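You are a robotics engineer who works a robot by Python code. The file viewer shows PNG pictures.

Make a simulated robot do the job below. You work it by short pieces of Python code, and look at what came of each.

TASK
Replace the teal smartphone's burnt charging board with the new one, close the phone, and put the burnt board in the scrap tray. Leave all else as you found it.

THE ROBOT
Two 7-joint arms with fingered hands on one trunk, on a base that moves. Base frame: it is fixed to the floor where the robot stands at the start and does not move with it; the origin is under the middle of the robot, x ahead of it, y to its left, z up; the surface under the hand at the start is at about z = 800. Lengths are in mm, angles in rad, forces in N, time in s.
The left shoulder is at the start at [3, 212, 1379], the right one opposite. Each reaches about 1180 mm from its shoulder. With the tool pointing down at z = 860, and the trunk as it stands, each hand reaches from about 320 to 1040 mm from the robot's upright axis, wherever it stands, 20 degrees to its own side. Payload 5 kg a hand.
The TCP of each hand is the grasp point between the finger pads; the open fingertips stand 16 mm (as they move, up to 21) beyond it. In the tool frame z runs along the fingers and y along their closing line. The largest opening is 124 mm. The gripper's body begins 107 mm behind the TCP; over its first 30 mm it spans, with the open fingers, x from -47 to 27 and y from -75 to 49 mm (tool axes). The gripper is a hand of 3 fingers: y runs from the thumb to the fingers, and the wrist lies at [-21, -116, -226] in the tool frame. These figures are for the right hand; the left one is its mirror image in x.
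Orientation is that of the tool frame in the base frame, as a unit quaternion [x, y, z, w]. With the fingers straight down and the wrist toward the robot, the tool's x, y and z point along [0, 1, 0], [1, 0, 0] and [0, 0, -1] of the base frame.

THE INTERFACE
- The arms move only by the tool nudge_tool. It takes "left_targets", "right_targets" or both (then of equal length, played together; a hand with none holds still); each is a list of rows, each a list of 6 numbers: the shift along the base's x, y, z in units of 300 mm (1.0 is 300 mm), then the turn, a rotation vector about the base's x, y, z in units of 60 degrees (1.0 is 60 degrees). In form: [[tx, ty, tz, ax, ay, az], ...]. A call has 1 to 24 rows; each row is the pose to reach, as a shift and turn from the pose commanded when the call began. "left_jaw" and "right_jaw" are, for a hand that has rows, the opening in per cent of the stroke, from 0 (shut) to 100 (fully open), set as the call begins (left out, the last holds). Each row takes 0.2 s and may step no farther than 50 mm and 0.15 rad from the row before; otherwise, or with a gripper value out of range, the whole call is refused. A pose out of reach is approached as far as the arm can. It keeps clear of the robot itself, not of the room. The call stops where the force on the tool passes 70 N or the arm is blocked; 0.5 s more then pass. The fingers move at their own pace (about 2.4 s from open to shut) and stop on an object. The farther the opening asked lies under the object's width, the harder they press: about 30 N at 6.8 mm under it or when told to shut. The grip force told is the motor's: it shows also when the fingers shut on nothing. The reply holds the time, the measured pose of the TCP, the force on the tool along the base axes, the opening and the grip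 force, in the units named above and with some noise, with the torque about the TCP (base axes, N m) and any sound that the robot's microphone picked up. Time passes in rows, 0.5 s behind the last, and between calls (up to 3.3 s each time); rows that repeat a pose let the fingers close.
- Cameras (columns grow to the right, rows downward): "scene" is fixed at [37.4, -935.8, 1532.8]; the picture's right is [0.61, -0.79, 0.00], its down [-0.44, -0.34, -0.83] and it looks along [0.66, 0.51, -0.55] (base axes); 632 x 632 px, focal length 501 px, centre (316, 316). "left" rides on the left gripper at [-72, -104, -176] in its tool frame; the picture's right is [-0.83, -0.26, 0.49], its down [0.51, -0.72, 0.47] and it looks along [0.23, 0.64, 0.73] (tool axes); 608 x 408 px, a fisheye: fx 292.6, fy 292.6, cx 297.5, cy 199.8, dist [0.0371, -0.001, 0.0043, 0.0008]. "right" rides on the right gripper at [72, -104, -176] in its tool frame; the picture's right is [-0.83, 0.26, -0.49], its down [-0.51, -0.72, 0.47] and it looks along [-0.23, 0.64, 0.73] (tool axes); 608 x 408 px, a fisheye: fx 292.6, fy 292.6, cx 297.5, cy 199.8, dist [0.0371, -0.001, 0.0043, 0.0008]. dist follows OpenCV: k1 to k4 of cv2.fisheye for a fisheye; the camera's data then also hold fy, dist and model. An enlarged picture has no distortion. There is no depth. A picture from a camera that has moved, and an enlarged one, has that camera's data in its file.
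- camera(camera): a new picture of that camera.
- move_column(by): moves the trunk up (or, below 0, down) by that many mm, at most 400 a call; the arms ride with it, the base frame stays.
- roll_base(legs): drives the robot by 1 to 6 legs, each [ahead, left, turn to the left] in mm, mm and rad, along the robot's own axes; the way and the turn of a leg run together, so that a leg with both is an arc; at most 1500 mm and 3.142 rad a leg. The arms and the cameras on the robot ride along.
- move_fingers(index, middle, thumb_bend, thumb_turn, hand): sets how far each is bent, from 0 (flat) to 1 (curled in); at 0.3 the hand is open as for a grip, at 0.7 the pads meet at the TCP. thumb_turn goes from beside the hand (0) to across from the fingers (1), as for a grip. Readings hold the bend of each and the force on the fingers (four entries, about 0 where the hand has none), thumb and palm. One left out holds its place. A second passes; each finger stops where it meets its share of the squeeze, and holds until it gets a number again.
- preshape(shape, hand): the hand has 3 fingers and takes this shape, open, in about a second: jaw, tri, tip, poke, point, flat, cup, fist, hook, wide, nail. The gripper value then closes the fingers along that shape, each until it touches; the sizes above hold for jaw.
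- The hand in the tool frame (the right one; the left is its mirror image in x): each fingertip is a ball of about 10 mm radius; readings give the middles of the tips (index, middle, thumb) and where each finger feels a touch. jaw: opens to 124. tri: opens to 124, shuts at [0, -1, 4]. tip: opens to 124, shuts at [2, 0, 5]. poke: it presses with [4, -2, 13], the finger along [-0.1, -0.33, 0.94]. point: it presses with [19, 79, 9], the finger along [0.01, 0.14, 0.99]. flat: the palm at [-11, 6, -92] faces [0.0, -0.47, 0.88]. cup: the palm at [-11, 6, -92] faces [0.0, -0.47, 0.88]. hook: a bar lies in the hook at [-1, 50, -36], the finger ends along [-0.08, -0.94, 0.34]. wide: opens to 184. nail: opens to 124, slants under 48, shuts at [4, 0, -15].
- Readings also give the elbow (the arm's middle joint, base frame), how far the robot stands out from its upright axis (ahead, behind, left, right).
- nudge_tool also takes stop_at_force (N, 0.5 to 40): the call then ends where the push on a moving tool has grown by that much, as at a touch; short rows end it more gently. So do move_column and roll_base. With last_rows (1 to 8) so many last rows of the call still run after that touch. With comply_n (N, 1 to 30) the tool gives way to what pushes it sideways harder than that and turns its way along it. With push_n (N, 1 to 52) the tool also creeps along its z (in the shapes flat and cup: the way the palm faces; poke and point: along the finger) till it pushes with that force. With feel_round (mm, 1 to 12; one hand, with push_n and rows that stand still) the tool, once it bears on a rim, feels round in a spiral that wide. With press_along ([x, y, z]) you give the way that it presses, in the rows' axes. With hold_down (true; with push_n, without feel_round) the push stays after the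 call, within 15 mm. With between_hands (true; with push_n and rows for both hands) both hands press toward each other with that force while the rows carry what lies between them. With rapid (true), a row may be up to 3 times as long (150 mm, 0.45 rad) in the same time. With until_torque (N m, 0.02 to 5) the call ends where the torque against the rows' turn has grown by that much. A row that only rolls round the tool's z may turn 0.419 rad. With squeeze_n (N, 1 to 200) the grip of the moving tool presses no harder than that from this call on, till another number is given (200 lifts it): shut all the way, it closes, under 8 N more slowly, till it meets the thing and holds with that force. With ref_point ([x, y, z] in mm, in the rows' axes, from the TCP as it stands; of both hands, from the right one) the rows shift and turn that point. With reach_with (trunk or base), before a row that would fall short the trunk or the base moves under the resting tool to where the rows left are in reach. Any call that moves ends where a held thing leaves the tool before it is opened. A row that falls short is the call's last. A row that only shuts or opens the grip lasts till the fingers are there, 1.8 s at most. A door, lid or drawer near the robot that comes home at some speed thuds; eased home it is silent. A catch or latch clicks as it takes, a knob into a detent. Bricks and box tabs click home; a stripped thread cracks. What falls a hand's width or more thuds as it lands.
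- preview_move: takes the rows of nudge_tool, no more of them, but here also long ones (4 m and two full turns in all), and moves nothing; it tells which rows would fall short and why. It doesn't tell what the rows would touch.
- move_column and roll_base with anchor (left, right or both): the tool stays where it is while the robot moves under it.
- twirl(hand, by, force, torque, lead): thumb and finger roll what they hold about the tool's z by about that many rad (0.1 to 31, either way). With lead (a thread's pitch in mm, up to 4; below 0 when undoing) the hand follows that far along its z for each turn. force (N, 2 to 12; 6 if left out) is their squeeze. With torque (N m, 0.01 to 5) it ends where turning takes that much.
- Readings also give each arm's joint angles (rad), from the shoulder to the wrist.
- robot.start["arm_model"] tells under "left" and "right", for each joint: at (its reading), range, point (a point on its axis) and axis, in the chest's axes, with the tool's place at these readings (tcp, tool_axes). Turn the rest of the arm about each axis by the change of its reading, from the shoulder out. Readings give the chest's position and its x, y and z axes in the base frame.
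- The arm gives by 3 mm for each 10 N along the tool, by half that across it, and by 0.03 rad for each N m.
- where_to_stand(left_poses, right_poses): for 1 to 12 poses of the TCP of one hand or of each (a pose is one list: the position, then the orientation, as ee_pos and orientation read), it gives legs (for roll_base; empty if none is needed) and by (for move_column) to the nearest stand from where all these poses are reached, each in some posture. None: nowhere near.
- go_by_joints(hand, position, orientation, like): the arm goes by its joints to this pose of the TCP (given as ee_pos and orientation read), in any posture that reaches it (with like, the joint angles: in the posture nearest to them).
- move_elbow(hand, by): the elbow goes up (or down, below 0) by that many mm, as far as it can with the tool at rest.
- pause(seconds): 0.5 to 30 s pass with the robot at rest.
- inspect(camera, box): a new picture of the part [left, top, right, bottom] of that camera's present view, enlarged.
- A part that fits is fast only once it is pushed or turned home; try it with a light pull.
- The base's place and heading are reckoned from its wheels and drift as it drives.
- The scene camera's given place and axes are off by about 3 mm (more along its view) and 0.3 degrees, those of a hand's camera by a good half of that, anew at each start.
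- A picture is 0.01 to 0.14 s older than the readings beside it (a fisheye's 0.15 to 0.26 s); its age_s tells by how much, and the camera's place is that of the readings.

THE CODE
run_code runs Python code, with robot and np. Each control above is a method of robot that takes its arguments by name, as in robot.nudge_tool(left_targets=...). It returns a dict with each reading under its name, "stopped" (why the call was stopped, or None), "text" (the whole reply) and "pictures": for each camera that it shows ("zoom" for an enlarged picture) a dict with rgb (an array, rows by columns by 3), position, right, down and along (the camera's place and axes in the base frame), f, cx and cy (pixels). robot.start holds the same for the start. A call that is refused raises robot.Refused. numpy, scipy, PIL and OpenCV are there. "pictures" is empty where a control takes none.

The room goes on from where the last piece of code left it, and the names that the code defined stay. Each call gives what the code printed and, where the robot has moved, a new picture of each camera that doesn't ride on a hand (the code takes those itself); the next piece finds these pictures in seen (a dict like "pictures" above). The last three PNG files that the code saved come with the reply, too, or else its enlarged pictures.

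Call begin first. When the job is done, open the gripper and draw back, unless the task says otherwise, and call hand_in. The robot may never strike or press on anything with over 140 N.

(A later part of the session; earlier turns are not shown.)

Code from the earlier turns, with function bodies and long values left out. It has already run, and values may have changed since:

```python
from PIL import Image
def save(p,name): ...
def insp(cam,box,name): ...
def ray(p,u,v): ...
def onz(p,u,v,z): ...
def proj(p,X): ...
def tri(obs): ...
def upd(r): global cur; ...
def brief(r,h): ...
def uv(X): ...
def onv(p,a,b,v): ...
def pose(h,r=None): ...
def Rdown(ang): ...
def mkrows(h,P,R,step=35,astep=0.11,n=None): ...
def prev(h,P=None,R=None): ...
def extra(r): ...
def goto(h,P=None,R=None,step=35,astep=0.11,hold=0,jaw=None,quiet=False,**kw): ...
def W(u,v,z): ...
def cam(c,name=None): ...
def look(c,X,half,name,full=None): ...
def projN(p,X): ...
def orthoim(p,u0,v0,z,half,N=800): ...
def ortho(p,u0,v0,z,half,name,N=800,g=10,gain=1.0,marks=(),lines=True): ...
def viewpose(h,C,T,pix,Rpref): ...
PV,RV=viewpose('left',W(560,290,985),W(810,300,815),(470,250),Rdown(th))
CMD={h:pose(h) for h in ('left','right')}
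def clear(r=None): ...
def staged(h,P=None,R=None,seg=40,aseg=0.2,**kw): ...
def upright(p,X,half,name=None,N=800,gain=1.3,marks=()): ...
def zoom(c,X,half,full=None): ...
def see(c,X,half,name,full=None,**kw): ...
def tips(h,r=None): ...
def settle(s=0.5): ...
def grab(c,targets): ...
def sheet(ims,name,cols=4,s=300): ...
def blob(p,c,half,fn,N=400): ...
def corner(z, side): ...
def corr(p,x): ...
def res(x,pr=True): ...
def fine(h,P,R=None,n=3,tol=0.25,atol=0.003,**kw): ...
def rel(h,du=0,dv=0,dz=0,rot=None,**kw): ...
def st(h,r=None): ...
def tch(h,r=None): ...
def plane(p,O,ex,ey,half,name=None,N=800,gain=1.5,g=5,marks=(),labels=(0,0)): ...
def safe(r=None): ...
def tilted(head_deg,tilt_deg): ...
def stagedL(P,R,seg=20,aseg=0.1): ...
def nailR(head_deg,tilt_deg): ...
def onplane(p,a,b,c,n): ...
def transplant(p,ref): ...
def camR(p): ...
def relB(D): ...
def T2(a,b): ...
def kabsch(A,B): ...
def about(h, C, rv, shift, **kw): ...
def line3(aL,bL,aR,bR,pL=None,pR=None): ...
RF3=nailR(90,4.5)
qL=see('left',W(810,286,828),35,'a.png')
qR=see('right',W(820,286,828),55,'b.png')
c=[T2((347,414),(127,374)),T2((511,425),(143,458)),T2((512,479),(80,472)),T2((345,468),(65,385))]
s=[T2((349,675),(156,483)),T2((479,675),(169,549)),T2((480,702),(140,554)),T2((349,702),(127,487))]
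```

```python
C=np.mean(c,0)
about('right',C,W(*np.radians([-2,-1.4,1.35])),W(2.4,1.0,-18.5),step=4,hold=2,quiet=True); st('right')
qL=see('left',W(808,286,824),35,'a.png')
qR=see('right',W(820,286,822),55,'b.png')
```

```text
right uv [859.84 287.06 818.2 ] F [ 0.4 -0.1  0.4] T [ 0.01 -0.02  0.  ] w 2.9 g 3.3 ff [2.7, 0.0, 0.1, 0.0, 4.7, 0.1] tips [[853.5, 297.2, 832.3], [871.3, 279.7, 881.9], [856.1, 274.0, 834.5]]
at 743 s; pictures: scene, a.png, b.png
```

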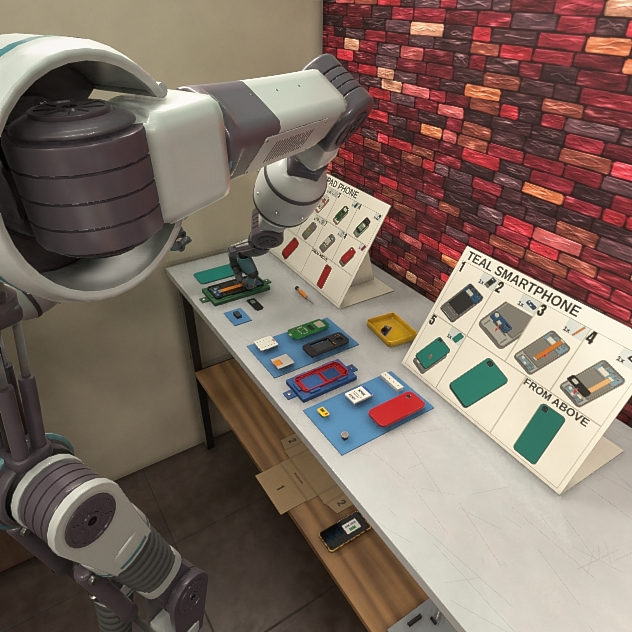

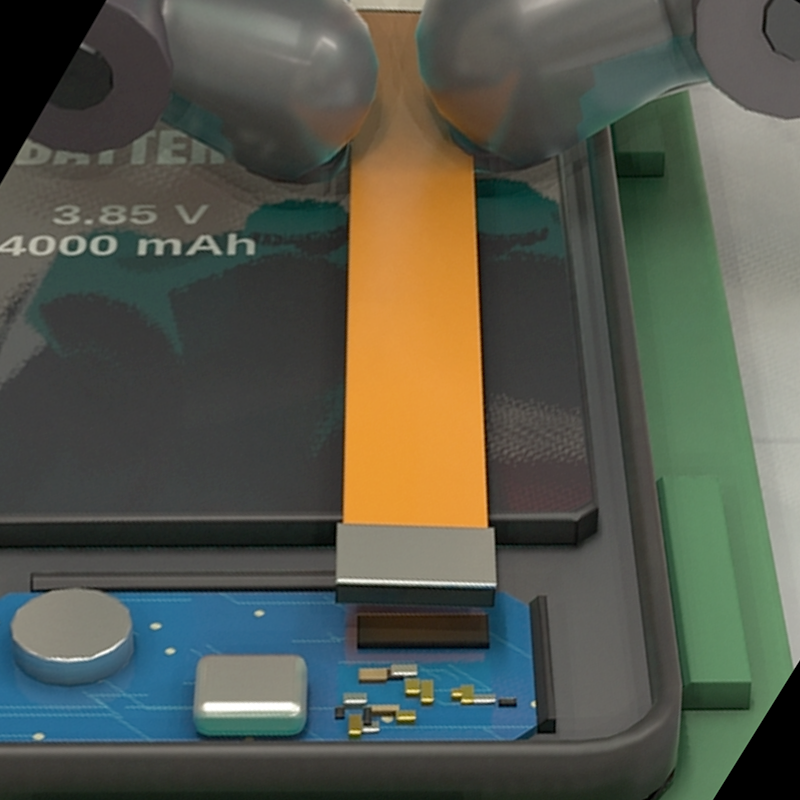

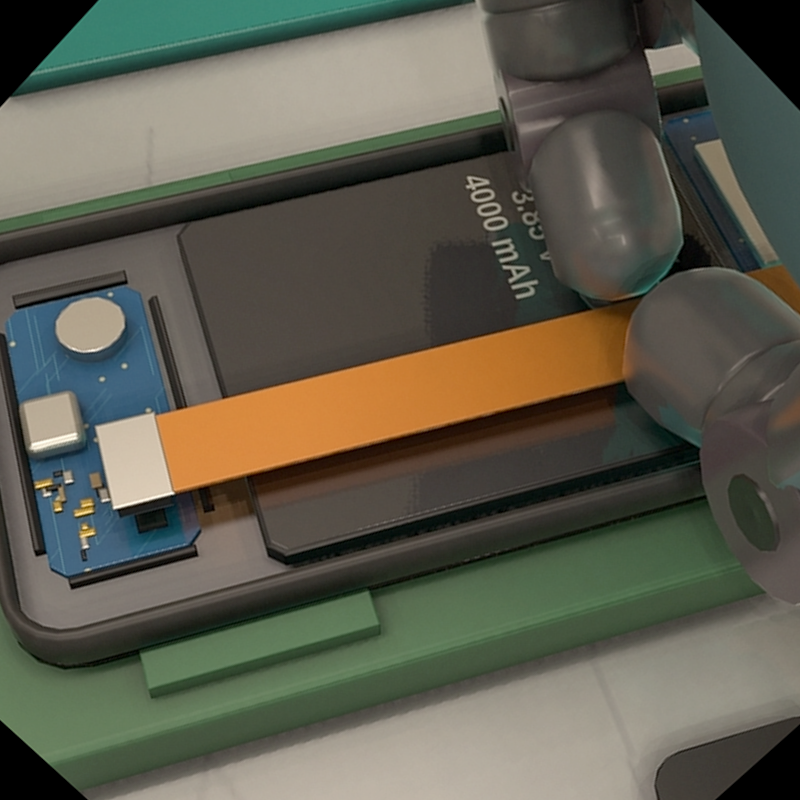

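```python
line3((343,523),(351,170),(158,415),(595,305)); line3((488,526),(473,160),(174,491),(623,381))
line3((596,510),(562,150),(287,556),(690,445))
qL=see('left',W(782,286,820),18,'a.png',gain=1.6)
qR=see('right',W(782,286,820),18,'b.png',gain=1.6)
```

```text
line [787.62 290.81 825.36] [849.89 290.46 826.69] yaw -0.32 pitch 1.23 planes 34
   line [787.2  278.87 824.72] [849.65 278.6  824.29] yaw -0.25 pitch -0.39 planes 36
   line [799.37 269.1  817.94] [856.43 269.22 819.01] yaw 0.12 pitch 1.08 planes 36
at 743 s; pictures: a.png, b.png
```

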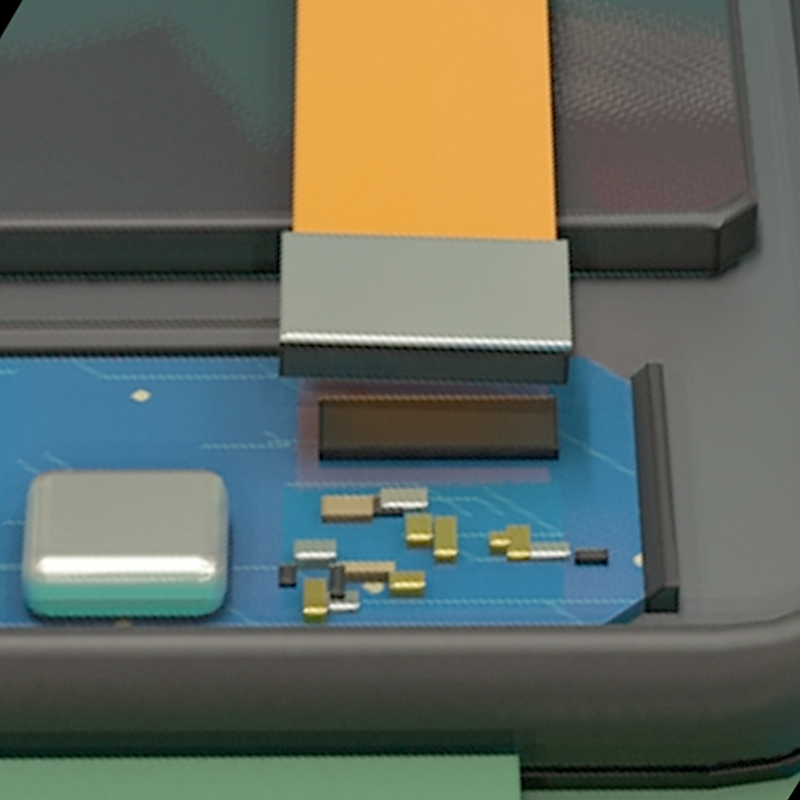

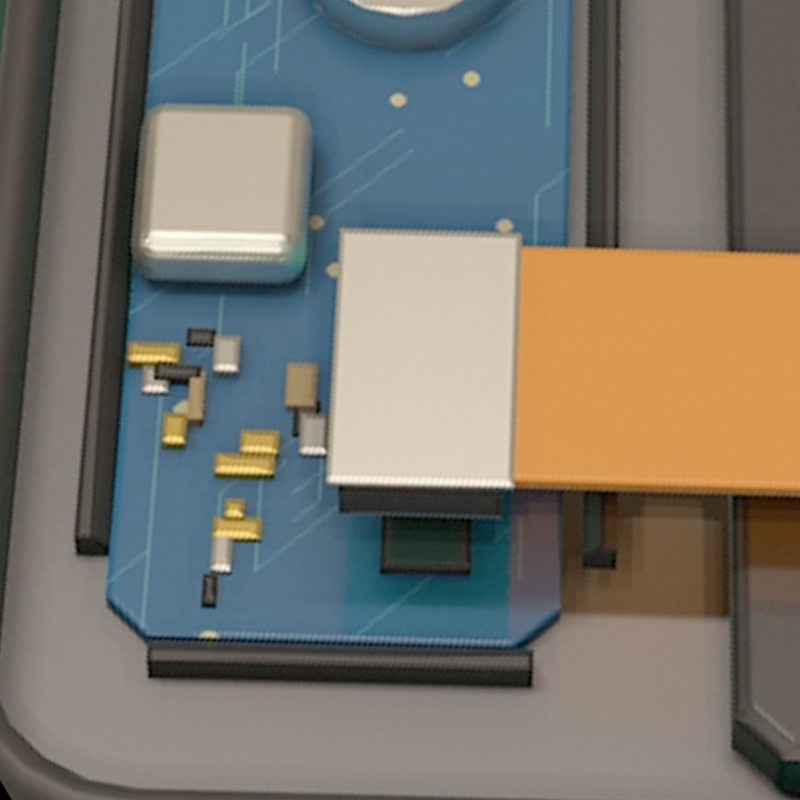

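```python
c=[T2((282,232),(521,235)),T2((569,239),(514,486)),T2((571,346),(328,482)),T2((280,339),(341,229))]
s=[T2((557,396),(470,563)),T2((558,447),(381,562))]
print('plug',uv(np.mean(c,0)),'sock',uv(np.mean(s,0))+[0,5.5,0])
qo=upright(qL,W(810,286,828),35)
print('upper socket left end',uv(onz(qo,346.5,118,817)),'lower',uv(onz(qo,349,688,817)),uv(onz(qo,479.5,688,817)))
print('shield right edge',uv(onz(qo,295,75,818.5)),uv(onz(qo,295,140,818.5)))
qF=see('left',W(880,285,822),20,'a.png',gain=1.6)
```

```text
[787.23 291.29 825.58] 0.0
    [787.18 278.3  825.14] 0.04
    [779.18 278.4  825.  ] 0.09
    [779.18 291.34 825.55] 0.04
    [785.33 278.85 817.72] 0.05
    [781.4  278.84 817.74] 0.03
plug [783.19 284.83 825.32] sock [783.37 284.34 817.73]
upper socket left end [883.94 291.32 817.  ] lower [783.04 290.37 817.  ] [782.98 279.6  817.  ]
shield right edge [891.19 296.99 818.5 ] [876.13 296.69 818.5 ]
at 743 s; pictures: a.png
```

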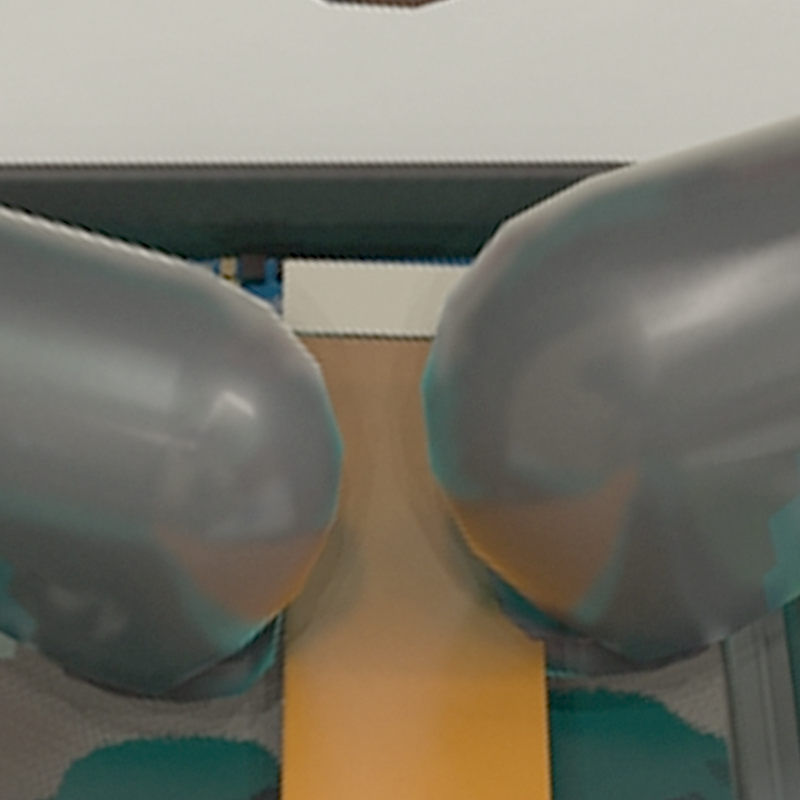

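```python
zl=zoom('left',W(830,284,822),32)
qL=upright(zl,W(830,284,822),32,'a.png',gain=1.8)
def orange_edges(q,ys):
    im=q['rgb'].astype(float); o=(im[...,0]-im[...,2])
    out=[]
    for y in ys:
        row=o[y-2:y+3].mean(0); m=row>0.5*np.percentile(row[row>40],60)
        idx=np.where(m)[0]; out.append((y,idx.min(),idx.max()+1))
    return out
E=orange_edges(qL,range(290,640,40)); 
for y,a,b in E: print(y,a,b,uv(onz(qL,(a+b)/2,y+.5,824.8)))
```

```text
290 318 464 [842.73 284.58 824.8 ]
330 317 466 [836.22 284.61 824.8 ]
370 317 468 [829.93 284.6  824.8 ]
410 315 470 [823.85 284.67 824.8 ]
450 314 472 [817.96 284.69 824.8 ]
490 314 474 [812.27 284.68 824.8 ]
530 313 475 [806.75 284.75 824.8 ]
570 312 477 [801.41 284.77 824.8 ]
610 312 479 [796.23 284.76 824.8 ]
at 743 s; pictures: a.png
```

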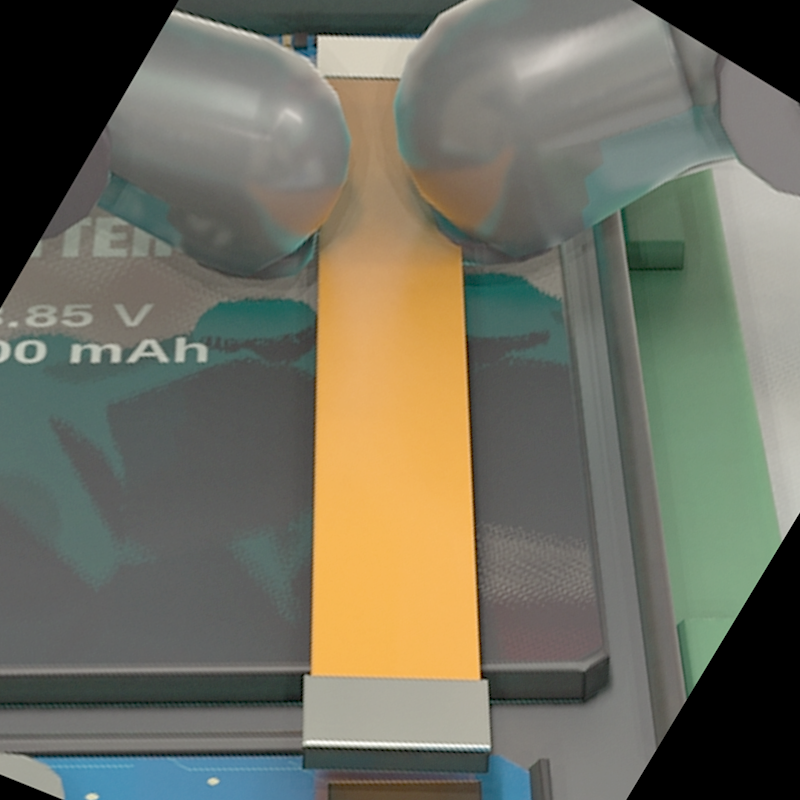

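```python
A=uv(onz(qL,608,655,818.5));B=uv(onz(qL,567,250,818.5)); print(A,B,np.degrees((B-A)[1]/(B-A)[0]))
print(uv(onz(qL,318,57,825.5)),uv(onz(qL,304,710,825.5)),uv(onz(qL,329,790,817.5)),uv(onz(qL,481,790,817.5)))
ortho(zl,830,280,818.6,35,'a.png',gain=2.0,g=5)
# same comparison in the right camera
zr=zoom('right',W(820,284,822),50); ortho(zr,820,280,818.6,45,'b.png',gain=1.8,g=5)
```

```text
[799.4  269.03 818.5 ] [860.6  269.05 818.5 ] 0.024568705189543915
[884.42 290.78 825.5 ] [783.11 291.27 825.5 ] [784.52 289.61 817.5 ] [784.38 278.86 817.5 ]
at 743 s; pictures: a.png, b.png
```

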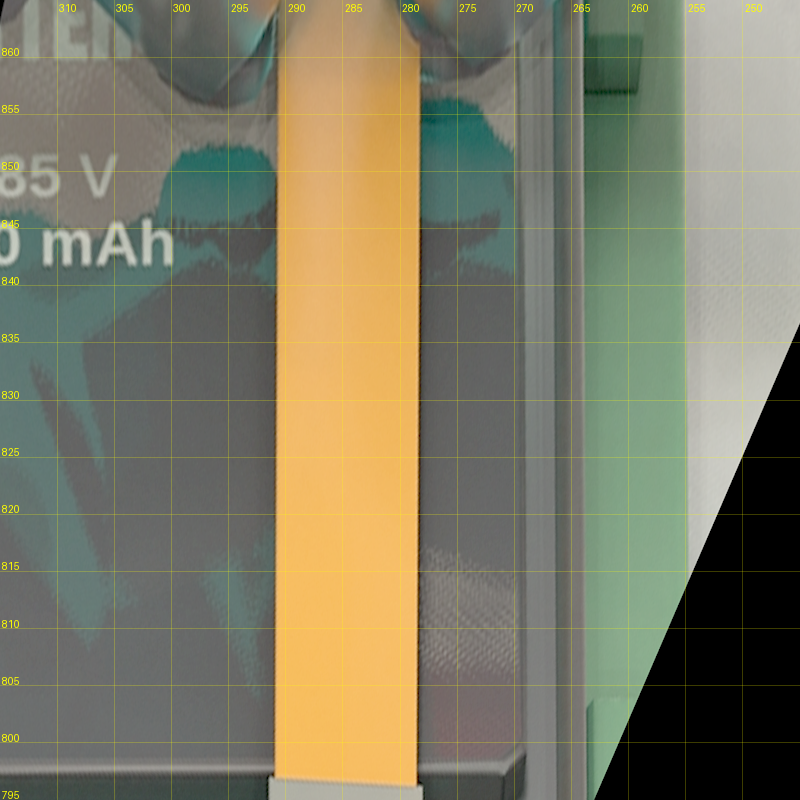

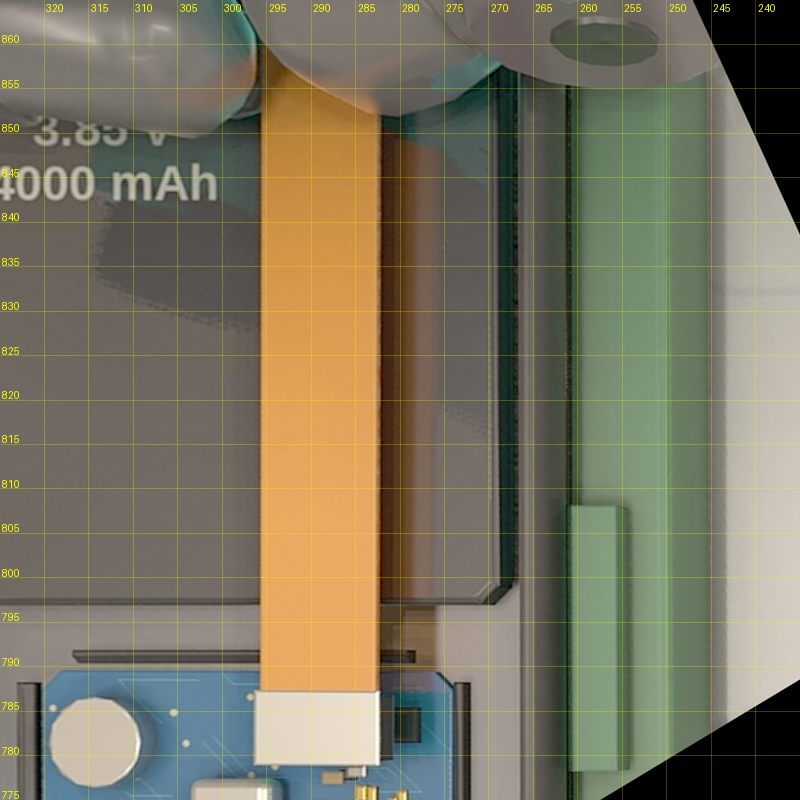

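```python
C=np.mean(c,0)
about('right',C,W(*np.radians([0,0,0.5])),W(0.2,-0.5,-2.5),step=1,hold=2,quiet=True); st('right'); tch('right')
zl=zoom('left',W(815,284,822),36)
qL=upright(zl,W(815,284,822),36,'a.png',gain=1.8)
qR=see('right',W(782,286,820),18,'b.png',gain=1.6)
```

```text
right uv [860.26 285.94 815.9 ] F [-0.1 -0.  -0.4] T [0.01 0.01 0.02] w 2.9 g 3.1 ff [2.7, 0.1, 0.0, 0.0, 4.8, 0.1] tips [[853.9, 296.0, 830.0], [871.9, 278.5, 879.6], [856.6, 272.8, 832.2]]
  touch [[859.9, 288.5, 823.1], None, [857.8, 277.2, 822.7]] meanF [ 0.37 -0.24  0.22]
at 744 s; pictures: scene, a.png, b.png
```

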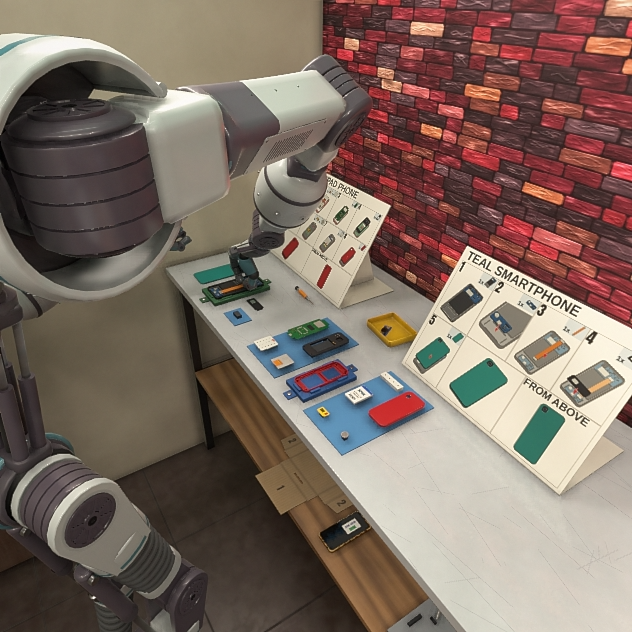

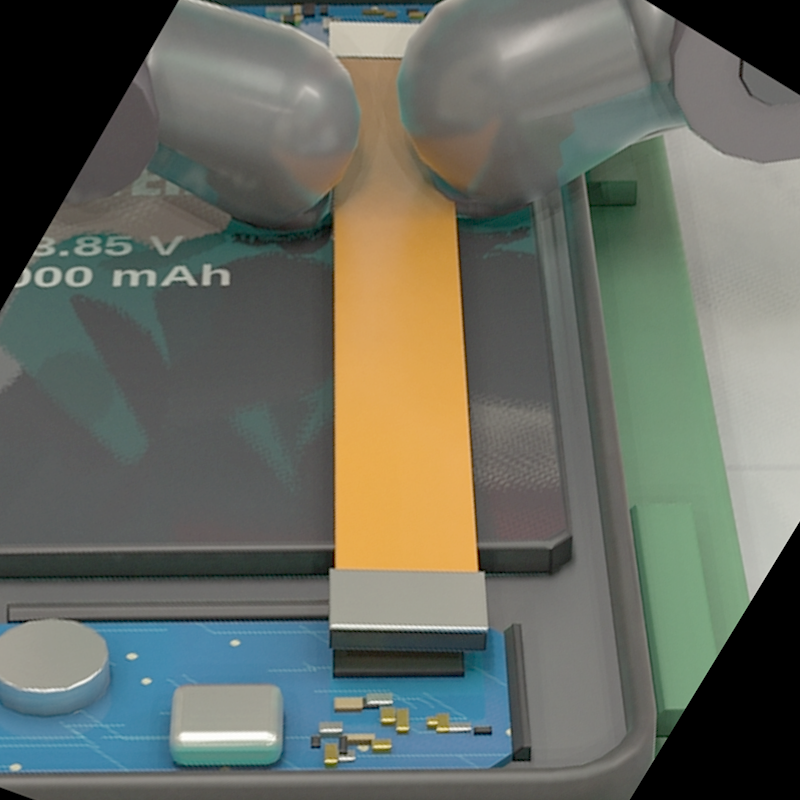

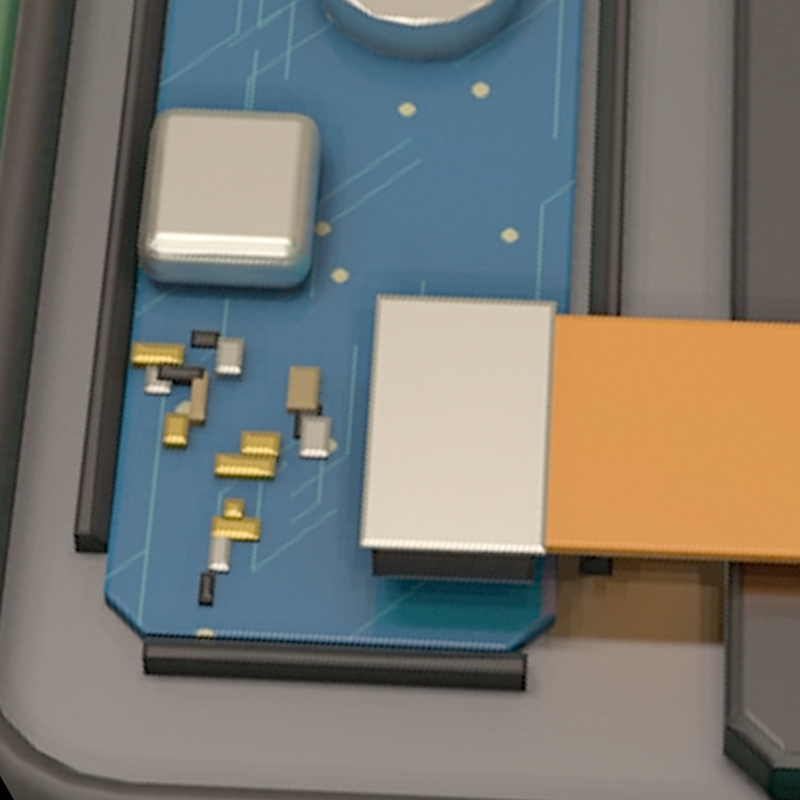

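```python
print(uv(qR['position']))
def plugpix():
    z=robot.inspect(camera='right',box=BOX)['pictures']['zoom']; return z
pr=cam('right'); x,y=proj(pr,W(784,284,823)); BOX=[int(x-25),int(y-25),int(x+25),int(y+25)]
z1=plugpix(); settle(1.5); z2=plugpix()
a=np.asarray(z1['rgb']).astype(np.uint8); b=np.asarray(z2['rgb']).astype(np.uint8)
Image.fromarray(np.hstack([a,b])).save('a.png'); print(uv(z1['position']),uv(z2['position']),a.shape)
st('right')
```

```text
[788.36 172.39 984.8 ]
[788.36 172.39 984.8 ] [788.19 172.54 984.9 ] (608, 608, 3)
right uv [860.19 286.13 816.  ] F [0.1 0.7 1. ] T [0.01 0.01 0.02] w 2.9 g 2.8 ff [2.7, 0.0, 0.1, 0.1, 4.8, 0.1] tips [[853.8, 296.2, 830.1], [871.8, 278.7, 879.7], [856.6, 273.0, 832.3]]
at 746 s; pictures: scene, a.png
```

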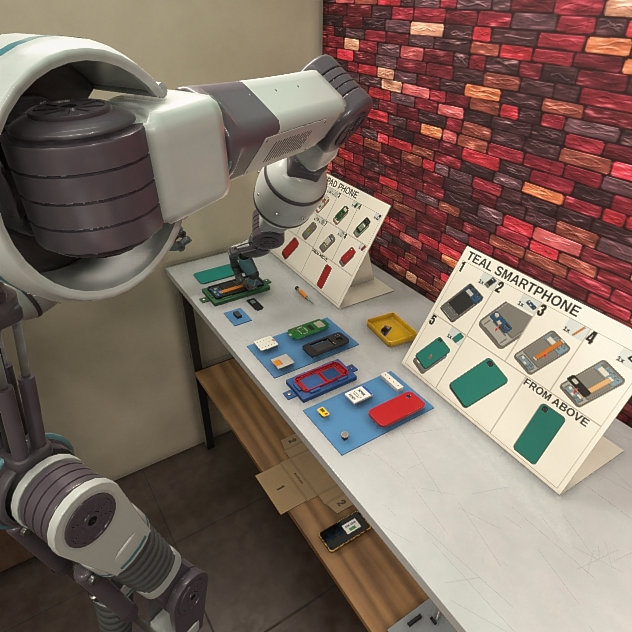

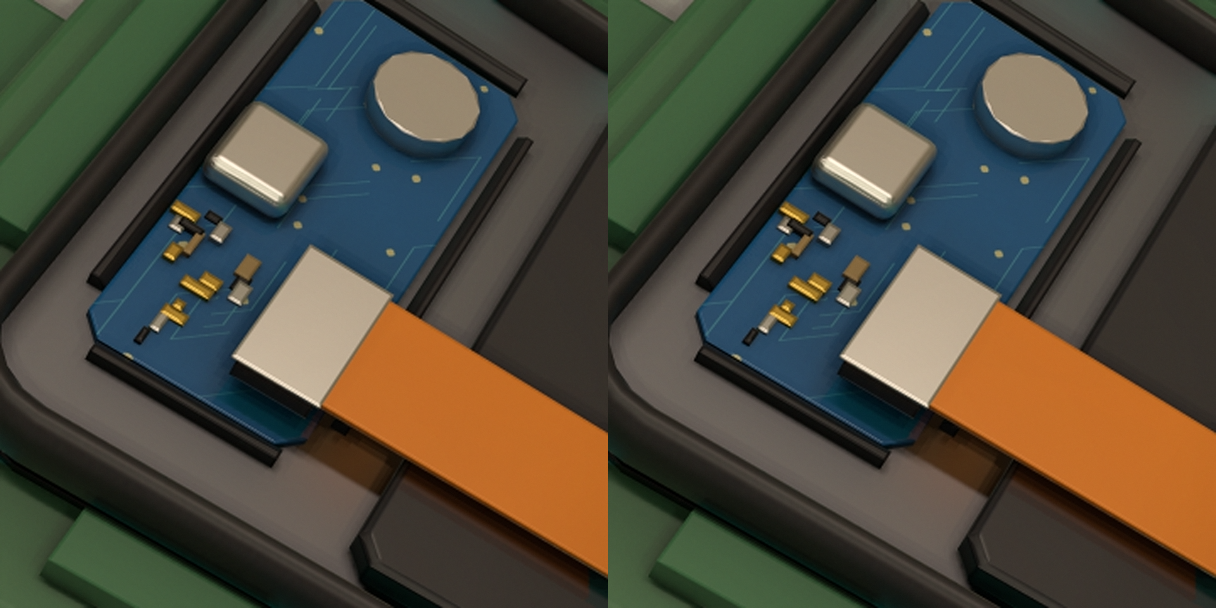

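```python
rel('right',-1.2,0.7,-0.8,step=0.6,hold=3,quiet=True); st('right'); tch('right')
def look2():
    global qL,qR,zl
    zl=zoom('left',W(815,284,822),36)
    qL=upright(zl,W(815,284,822),36,'a.png',gain=1.8)
    qR=see('right',W(782,286,820),18,'b.png',gain=1.6)
look2()
```

```text
right uv [859.04 287.19 814.5 ] F [ 0.3 -0.1  0.2] T [-0.04  0.01 -0.01] w 3.0 g 3.1 ff [2.7, 0.0, 0.0, 0.1, 4.9, 0.0] tips [[852.6, 297.3, 828.6], [870.7, 279.8, 878.2], [856.0, 273.5, 829.5]]
  touch [[858.5, 289.6, 822.1], None, [856.1, 278.9, 821.7]] meanF [-0.26 -0.17 -0.1 ]
at 747 s; pictures: scene, a.png, b.png
```

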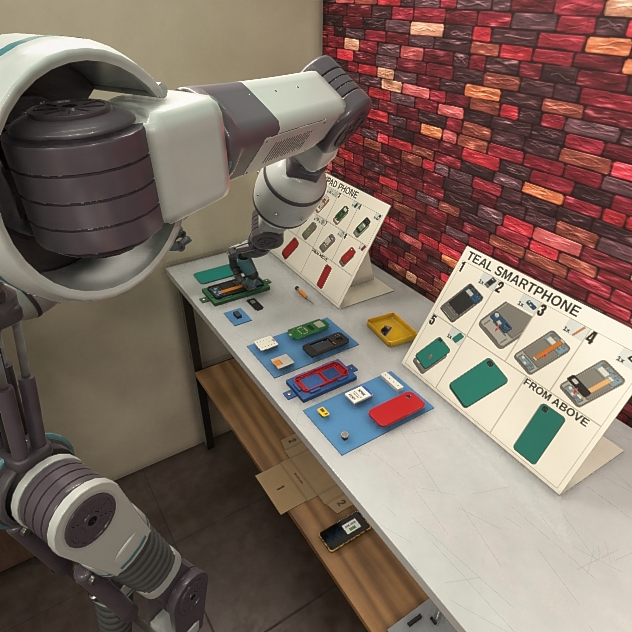

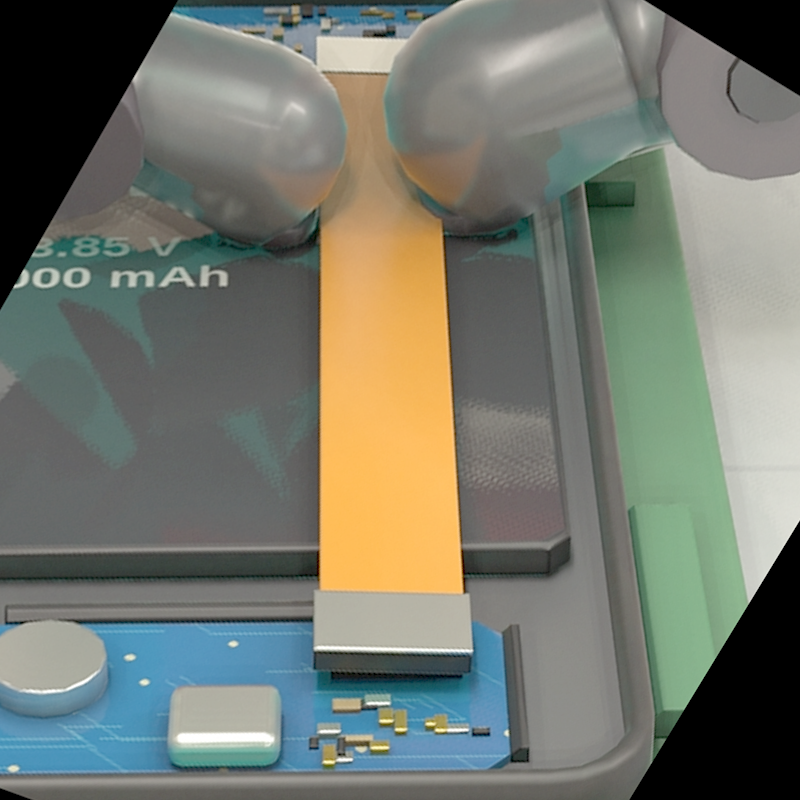

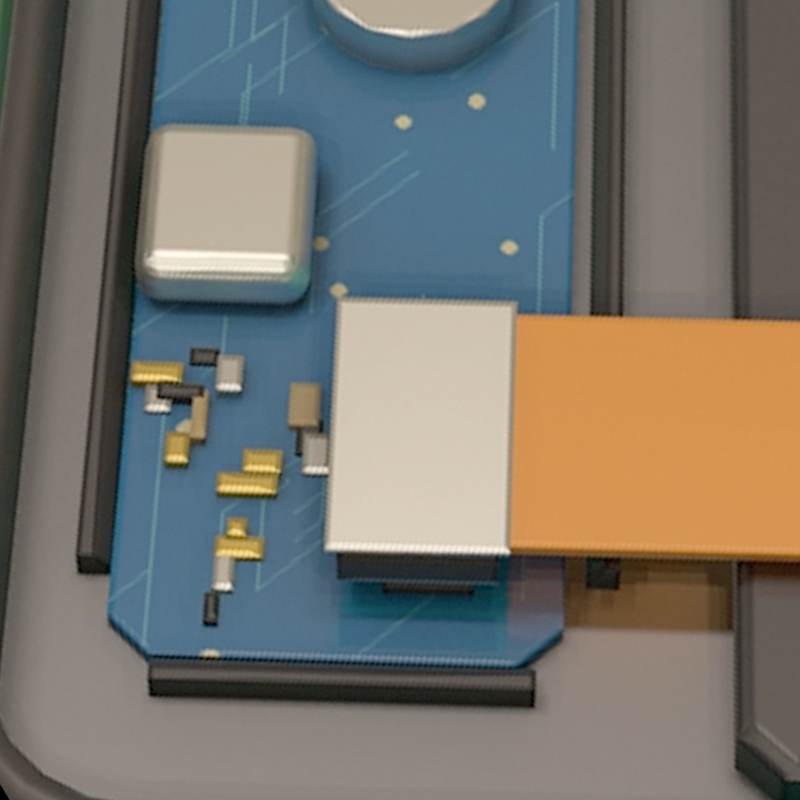

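```python
print('far plug L',uv(onz(qL,317.5,55,821.5)),'near L',uv(onz(qL,314.5,620,821.5)),'near R',uv(onz(qL,471,622,821.3)),'sock',uv(onz(qL,331,676,817)),uv(onz(qL,461.5,676,817)))
rel('right',0.5,-0.1,-0.8,step=0.4,hold=3,quiet=True); st('right'); tch('right')
look2()
```

```text
far plug L [884.11 291.84 821.5 ] near L [782.65 291.48 821.5 ] near R [782.45 278.65 821.3 ] sock [780.97 290.18 817.  ] [780.82 279.44 817.  ]
right uv [859.08 287.1  814.5 ] F [-0.6 -0.1 -0.3] T [ 0.03 -0.04 -0.02] w 3.0 g 3.0 ff [2.7, 0.0, 0.1, 0.0, 4.9, 0.0] tips [[852.7, 297.2, 828.6], [870.7, 279.7, 878.2], [856.0, 273.4, 829.5]]
  touch [[858.7, 289.8, 821.8], None, [856.3, 277.9, 821.0]] meanF [ 0.07 -0.25  0.3 ]
at 748 s; pictures: scene, a.png, b.png
```

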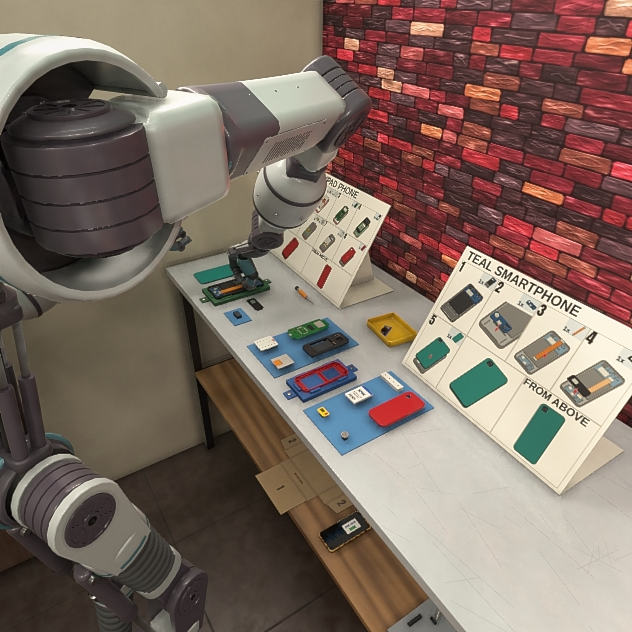

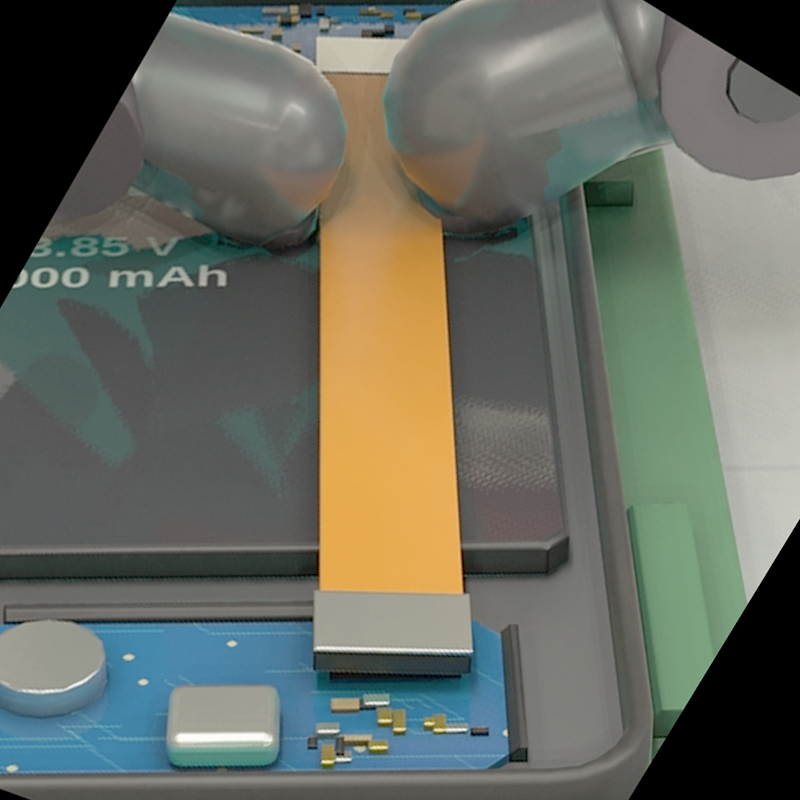

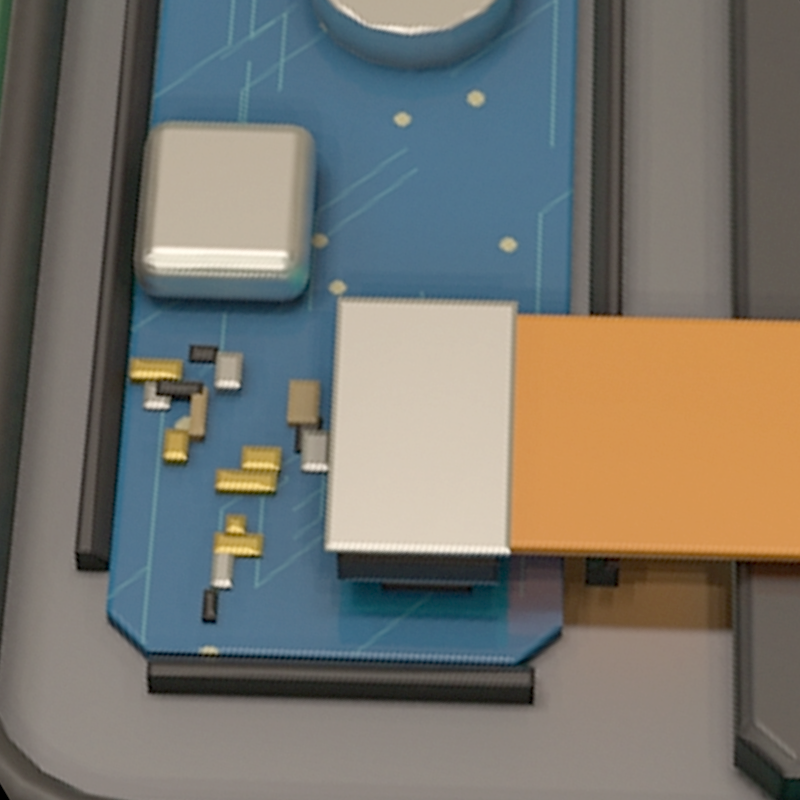

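```python
r=goto('right',hold=4,jaw=9,quiet=True); st('right'); tch('right')
look2()
```

```text
right uv [861.12 288.19 815.3 ] F [-0.4  1.1  1.8] T [-0.06 -0.   -0.02] w 11.9 g 0.0 ff [0.0, 0.0, 0.1, 0.0, 6.5, 0.0] tips [[854.8, 303.7, 829.7], [873.3, 281.4, 872.5], [858.7, 272.0, 831.6]]
  touch [None, None, [858.7, 273.0, 821.9]] meanF [-0.02  0.22  1.07]
at 750 s; pictures: scene, a.png, b.png
```

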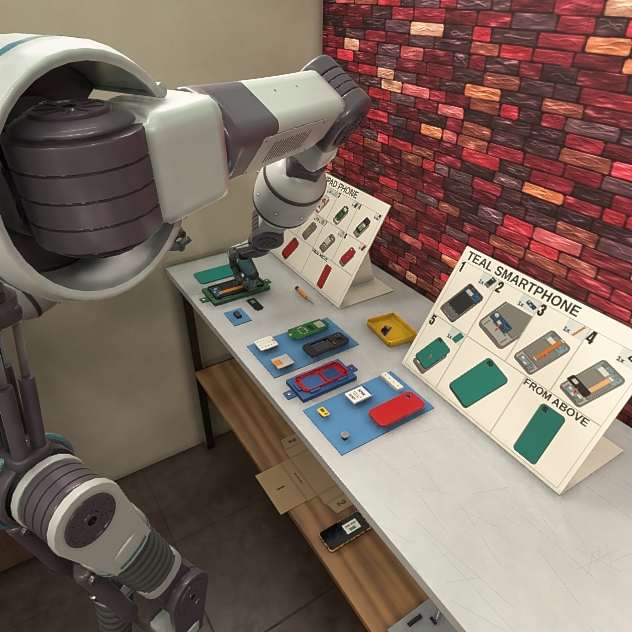

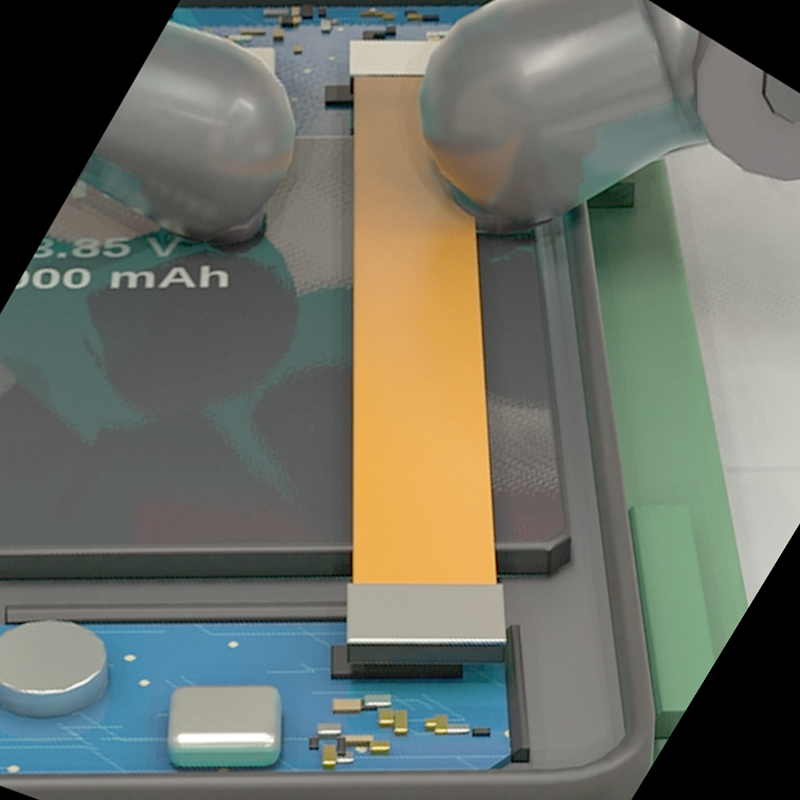

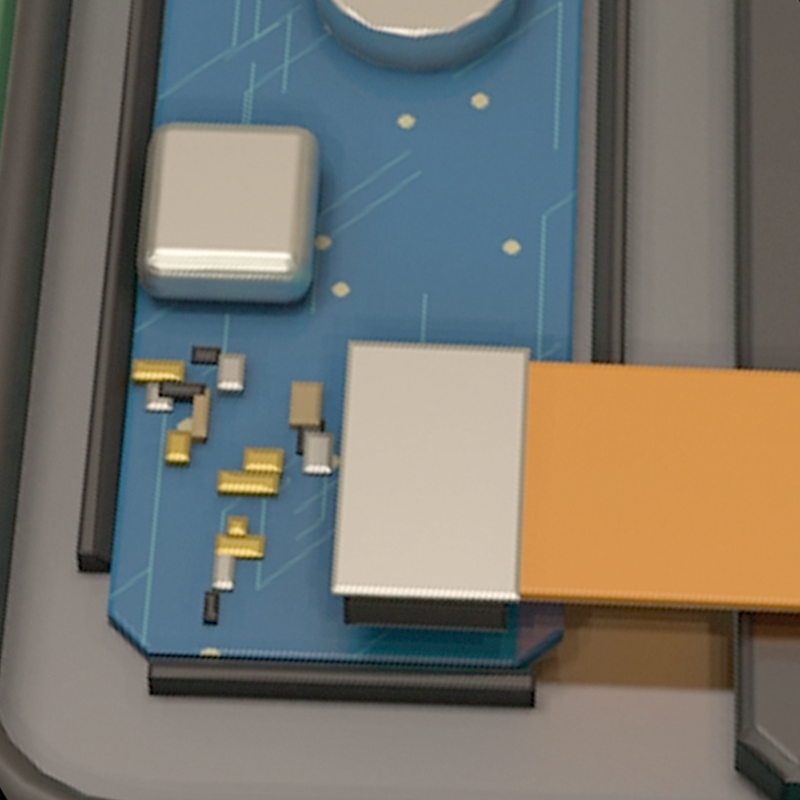

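```python
rel('right',0,0,1.5,step=1,quiet=True)
about('right',W(857,282,821),W(*np.radians([0,0,0.4])),W(0,2.9,0),step=1,quiet=True)
rel('right',0,0,-1.5,step=0.5,hold=2,quiet=True); st('right'); tch('right')
look2()
```

```text
>> heard: snap
right uv [858.98 289.62 814.  ] F [-0.4  1.  -1.1] T [-0.06  0.03  0.  ] w 10.6 g 0.0 ff [0.0, 0.0, 0.0, 0.1, 9.1, 0.0] tips [[852.6, 305.1, 828.5], [871.2, 282.8, 871.2], [856.8, 272.6, 828.9]]
  touch [None, None, [857.7, 275.6, 819.5]] meanF [ 0.03  0.24 -0.23]
at 753 s; pictures: scene, a.png, b.png
```

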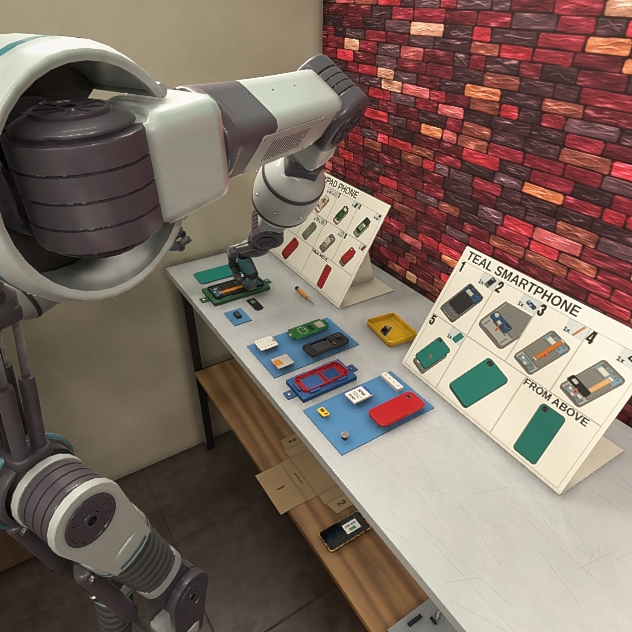

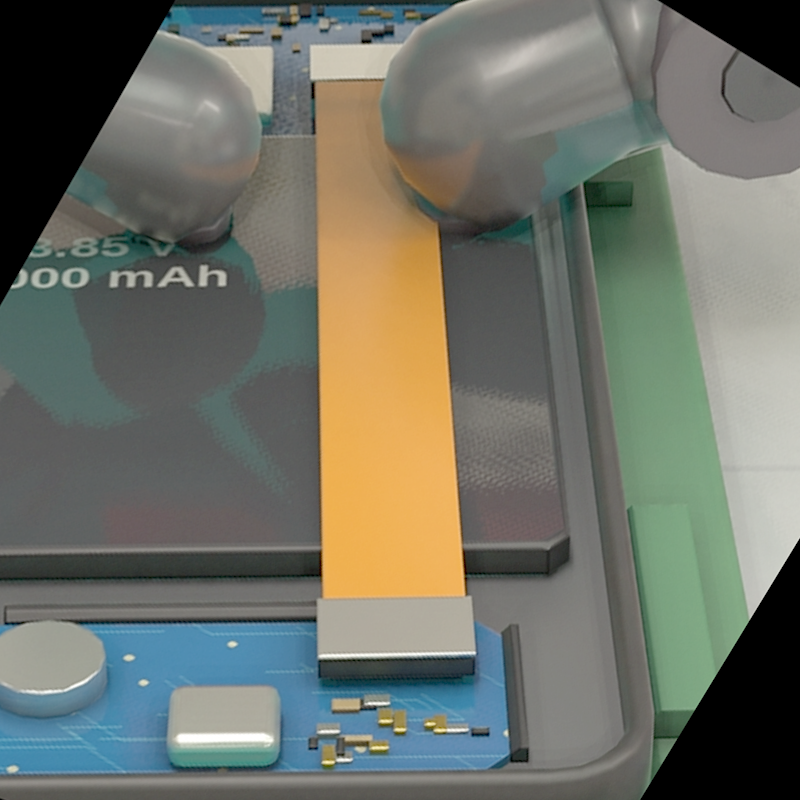

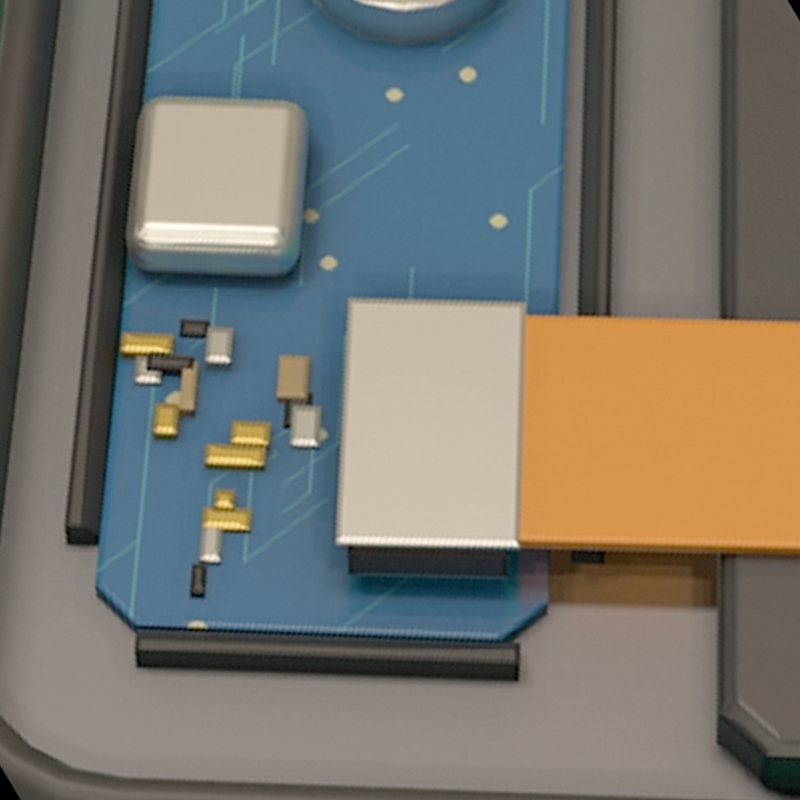

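```python
for i in range(3):
    r=rel('right',0,-1.6,0,step=0.4,hold=1,quiet=True); st('right'); tch('right')
    if abs(uv(r['right_wrist_force'])[1])>5: break
look2()
```

```text
>> heard: pop
right uv [859.94 287.64 813.3 ] F [-0.3 -1.7  3.1] T [-0.05  0.   -0.01] w 11.7 g 0.1 ff [0.0, 0.0, 0.1, 0.0, 4.7, 0.1] tips [[853.5, 303.1, 827.8], [872.2, 280.8, 870.5], [857.6, 270.8, 829.9]]
  touch [None, None, [857.3, 269.2, 819.9]] meanF None
right uv [858.75 287.4  815.  ] F [0.5 1.7 1.3] T [-0.04  0.02  0.  ] w 11.8 g 0.0 ff [0.0, 0.0, 0.0, 0.0, 3.2, 0.0] tips [[852.3, 302.8, 830.7], [870.9, 280.6, 872.2], [857.3, 271.3, 830.1]]
  touch [None, None, [857.0, 271.8, 821.6]] meanF None
right uv [859.14 284.66 815.  ] F [-0.   0.9  3.8] T [-0.07 -0.03 -0.01] w 12.1 g 0.1 ff [0.0, 0.0, 0.1, 0.0, 5.8, 0.0] tips [[852.7, 300.1, 830.7], [871.3, 277.8, 872.2], [856.0, 267.0, 830.0]]
  touch [None, None, [857.1, 267.0, 820.4]] meanF None
at 757 s; pictures: scene, a.png, b.png
```

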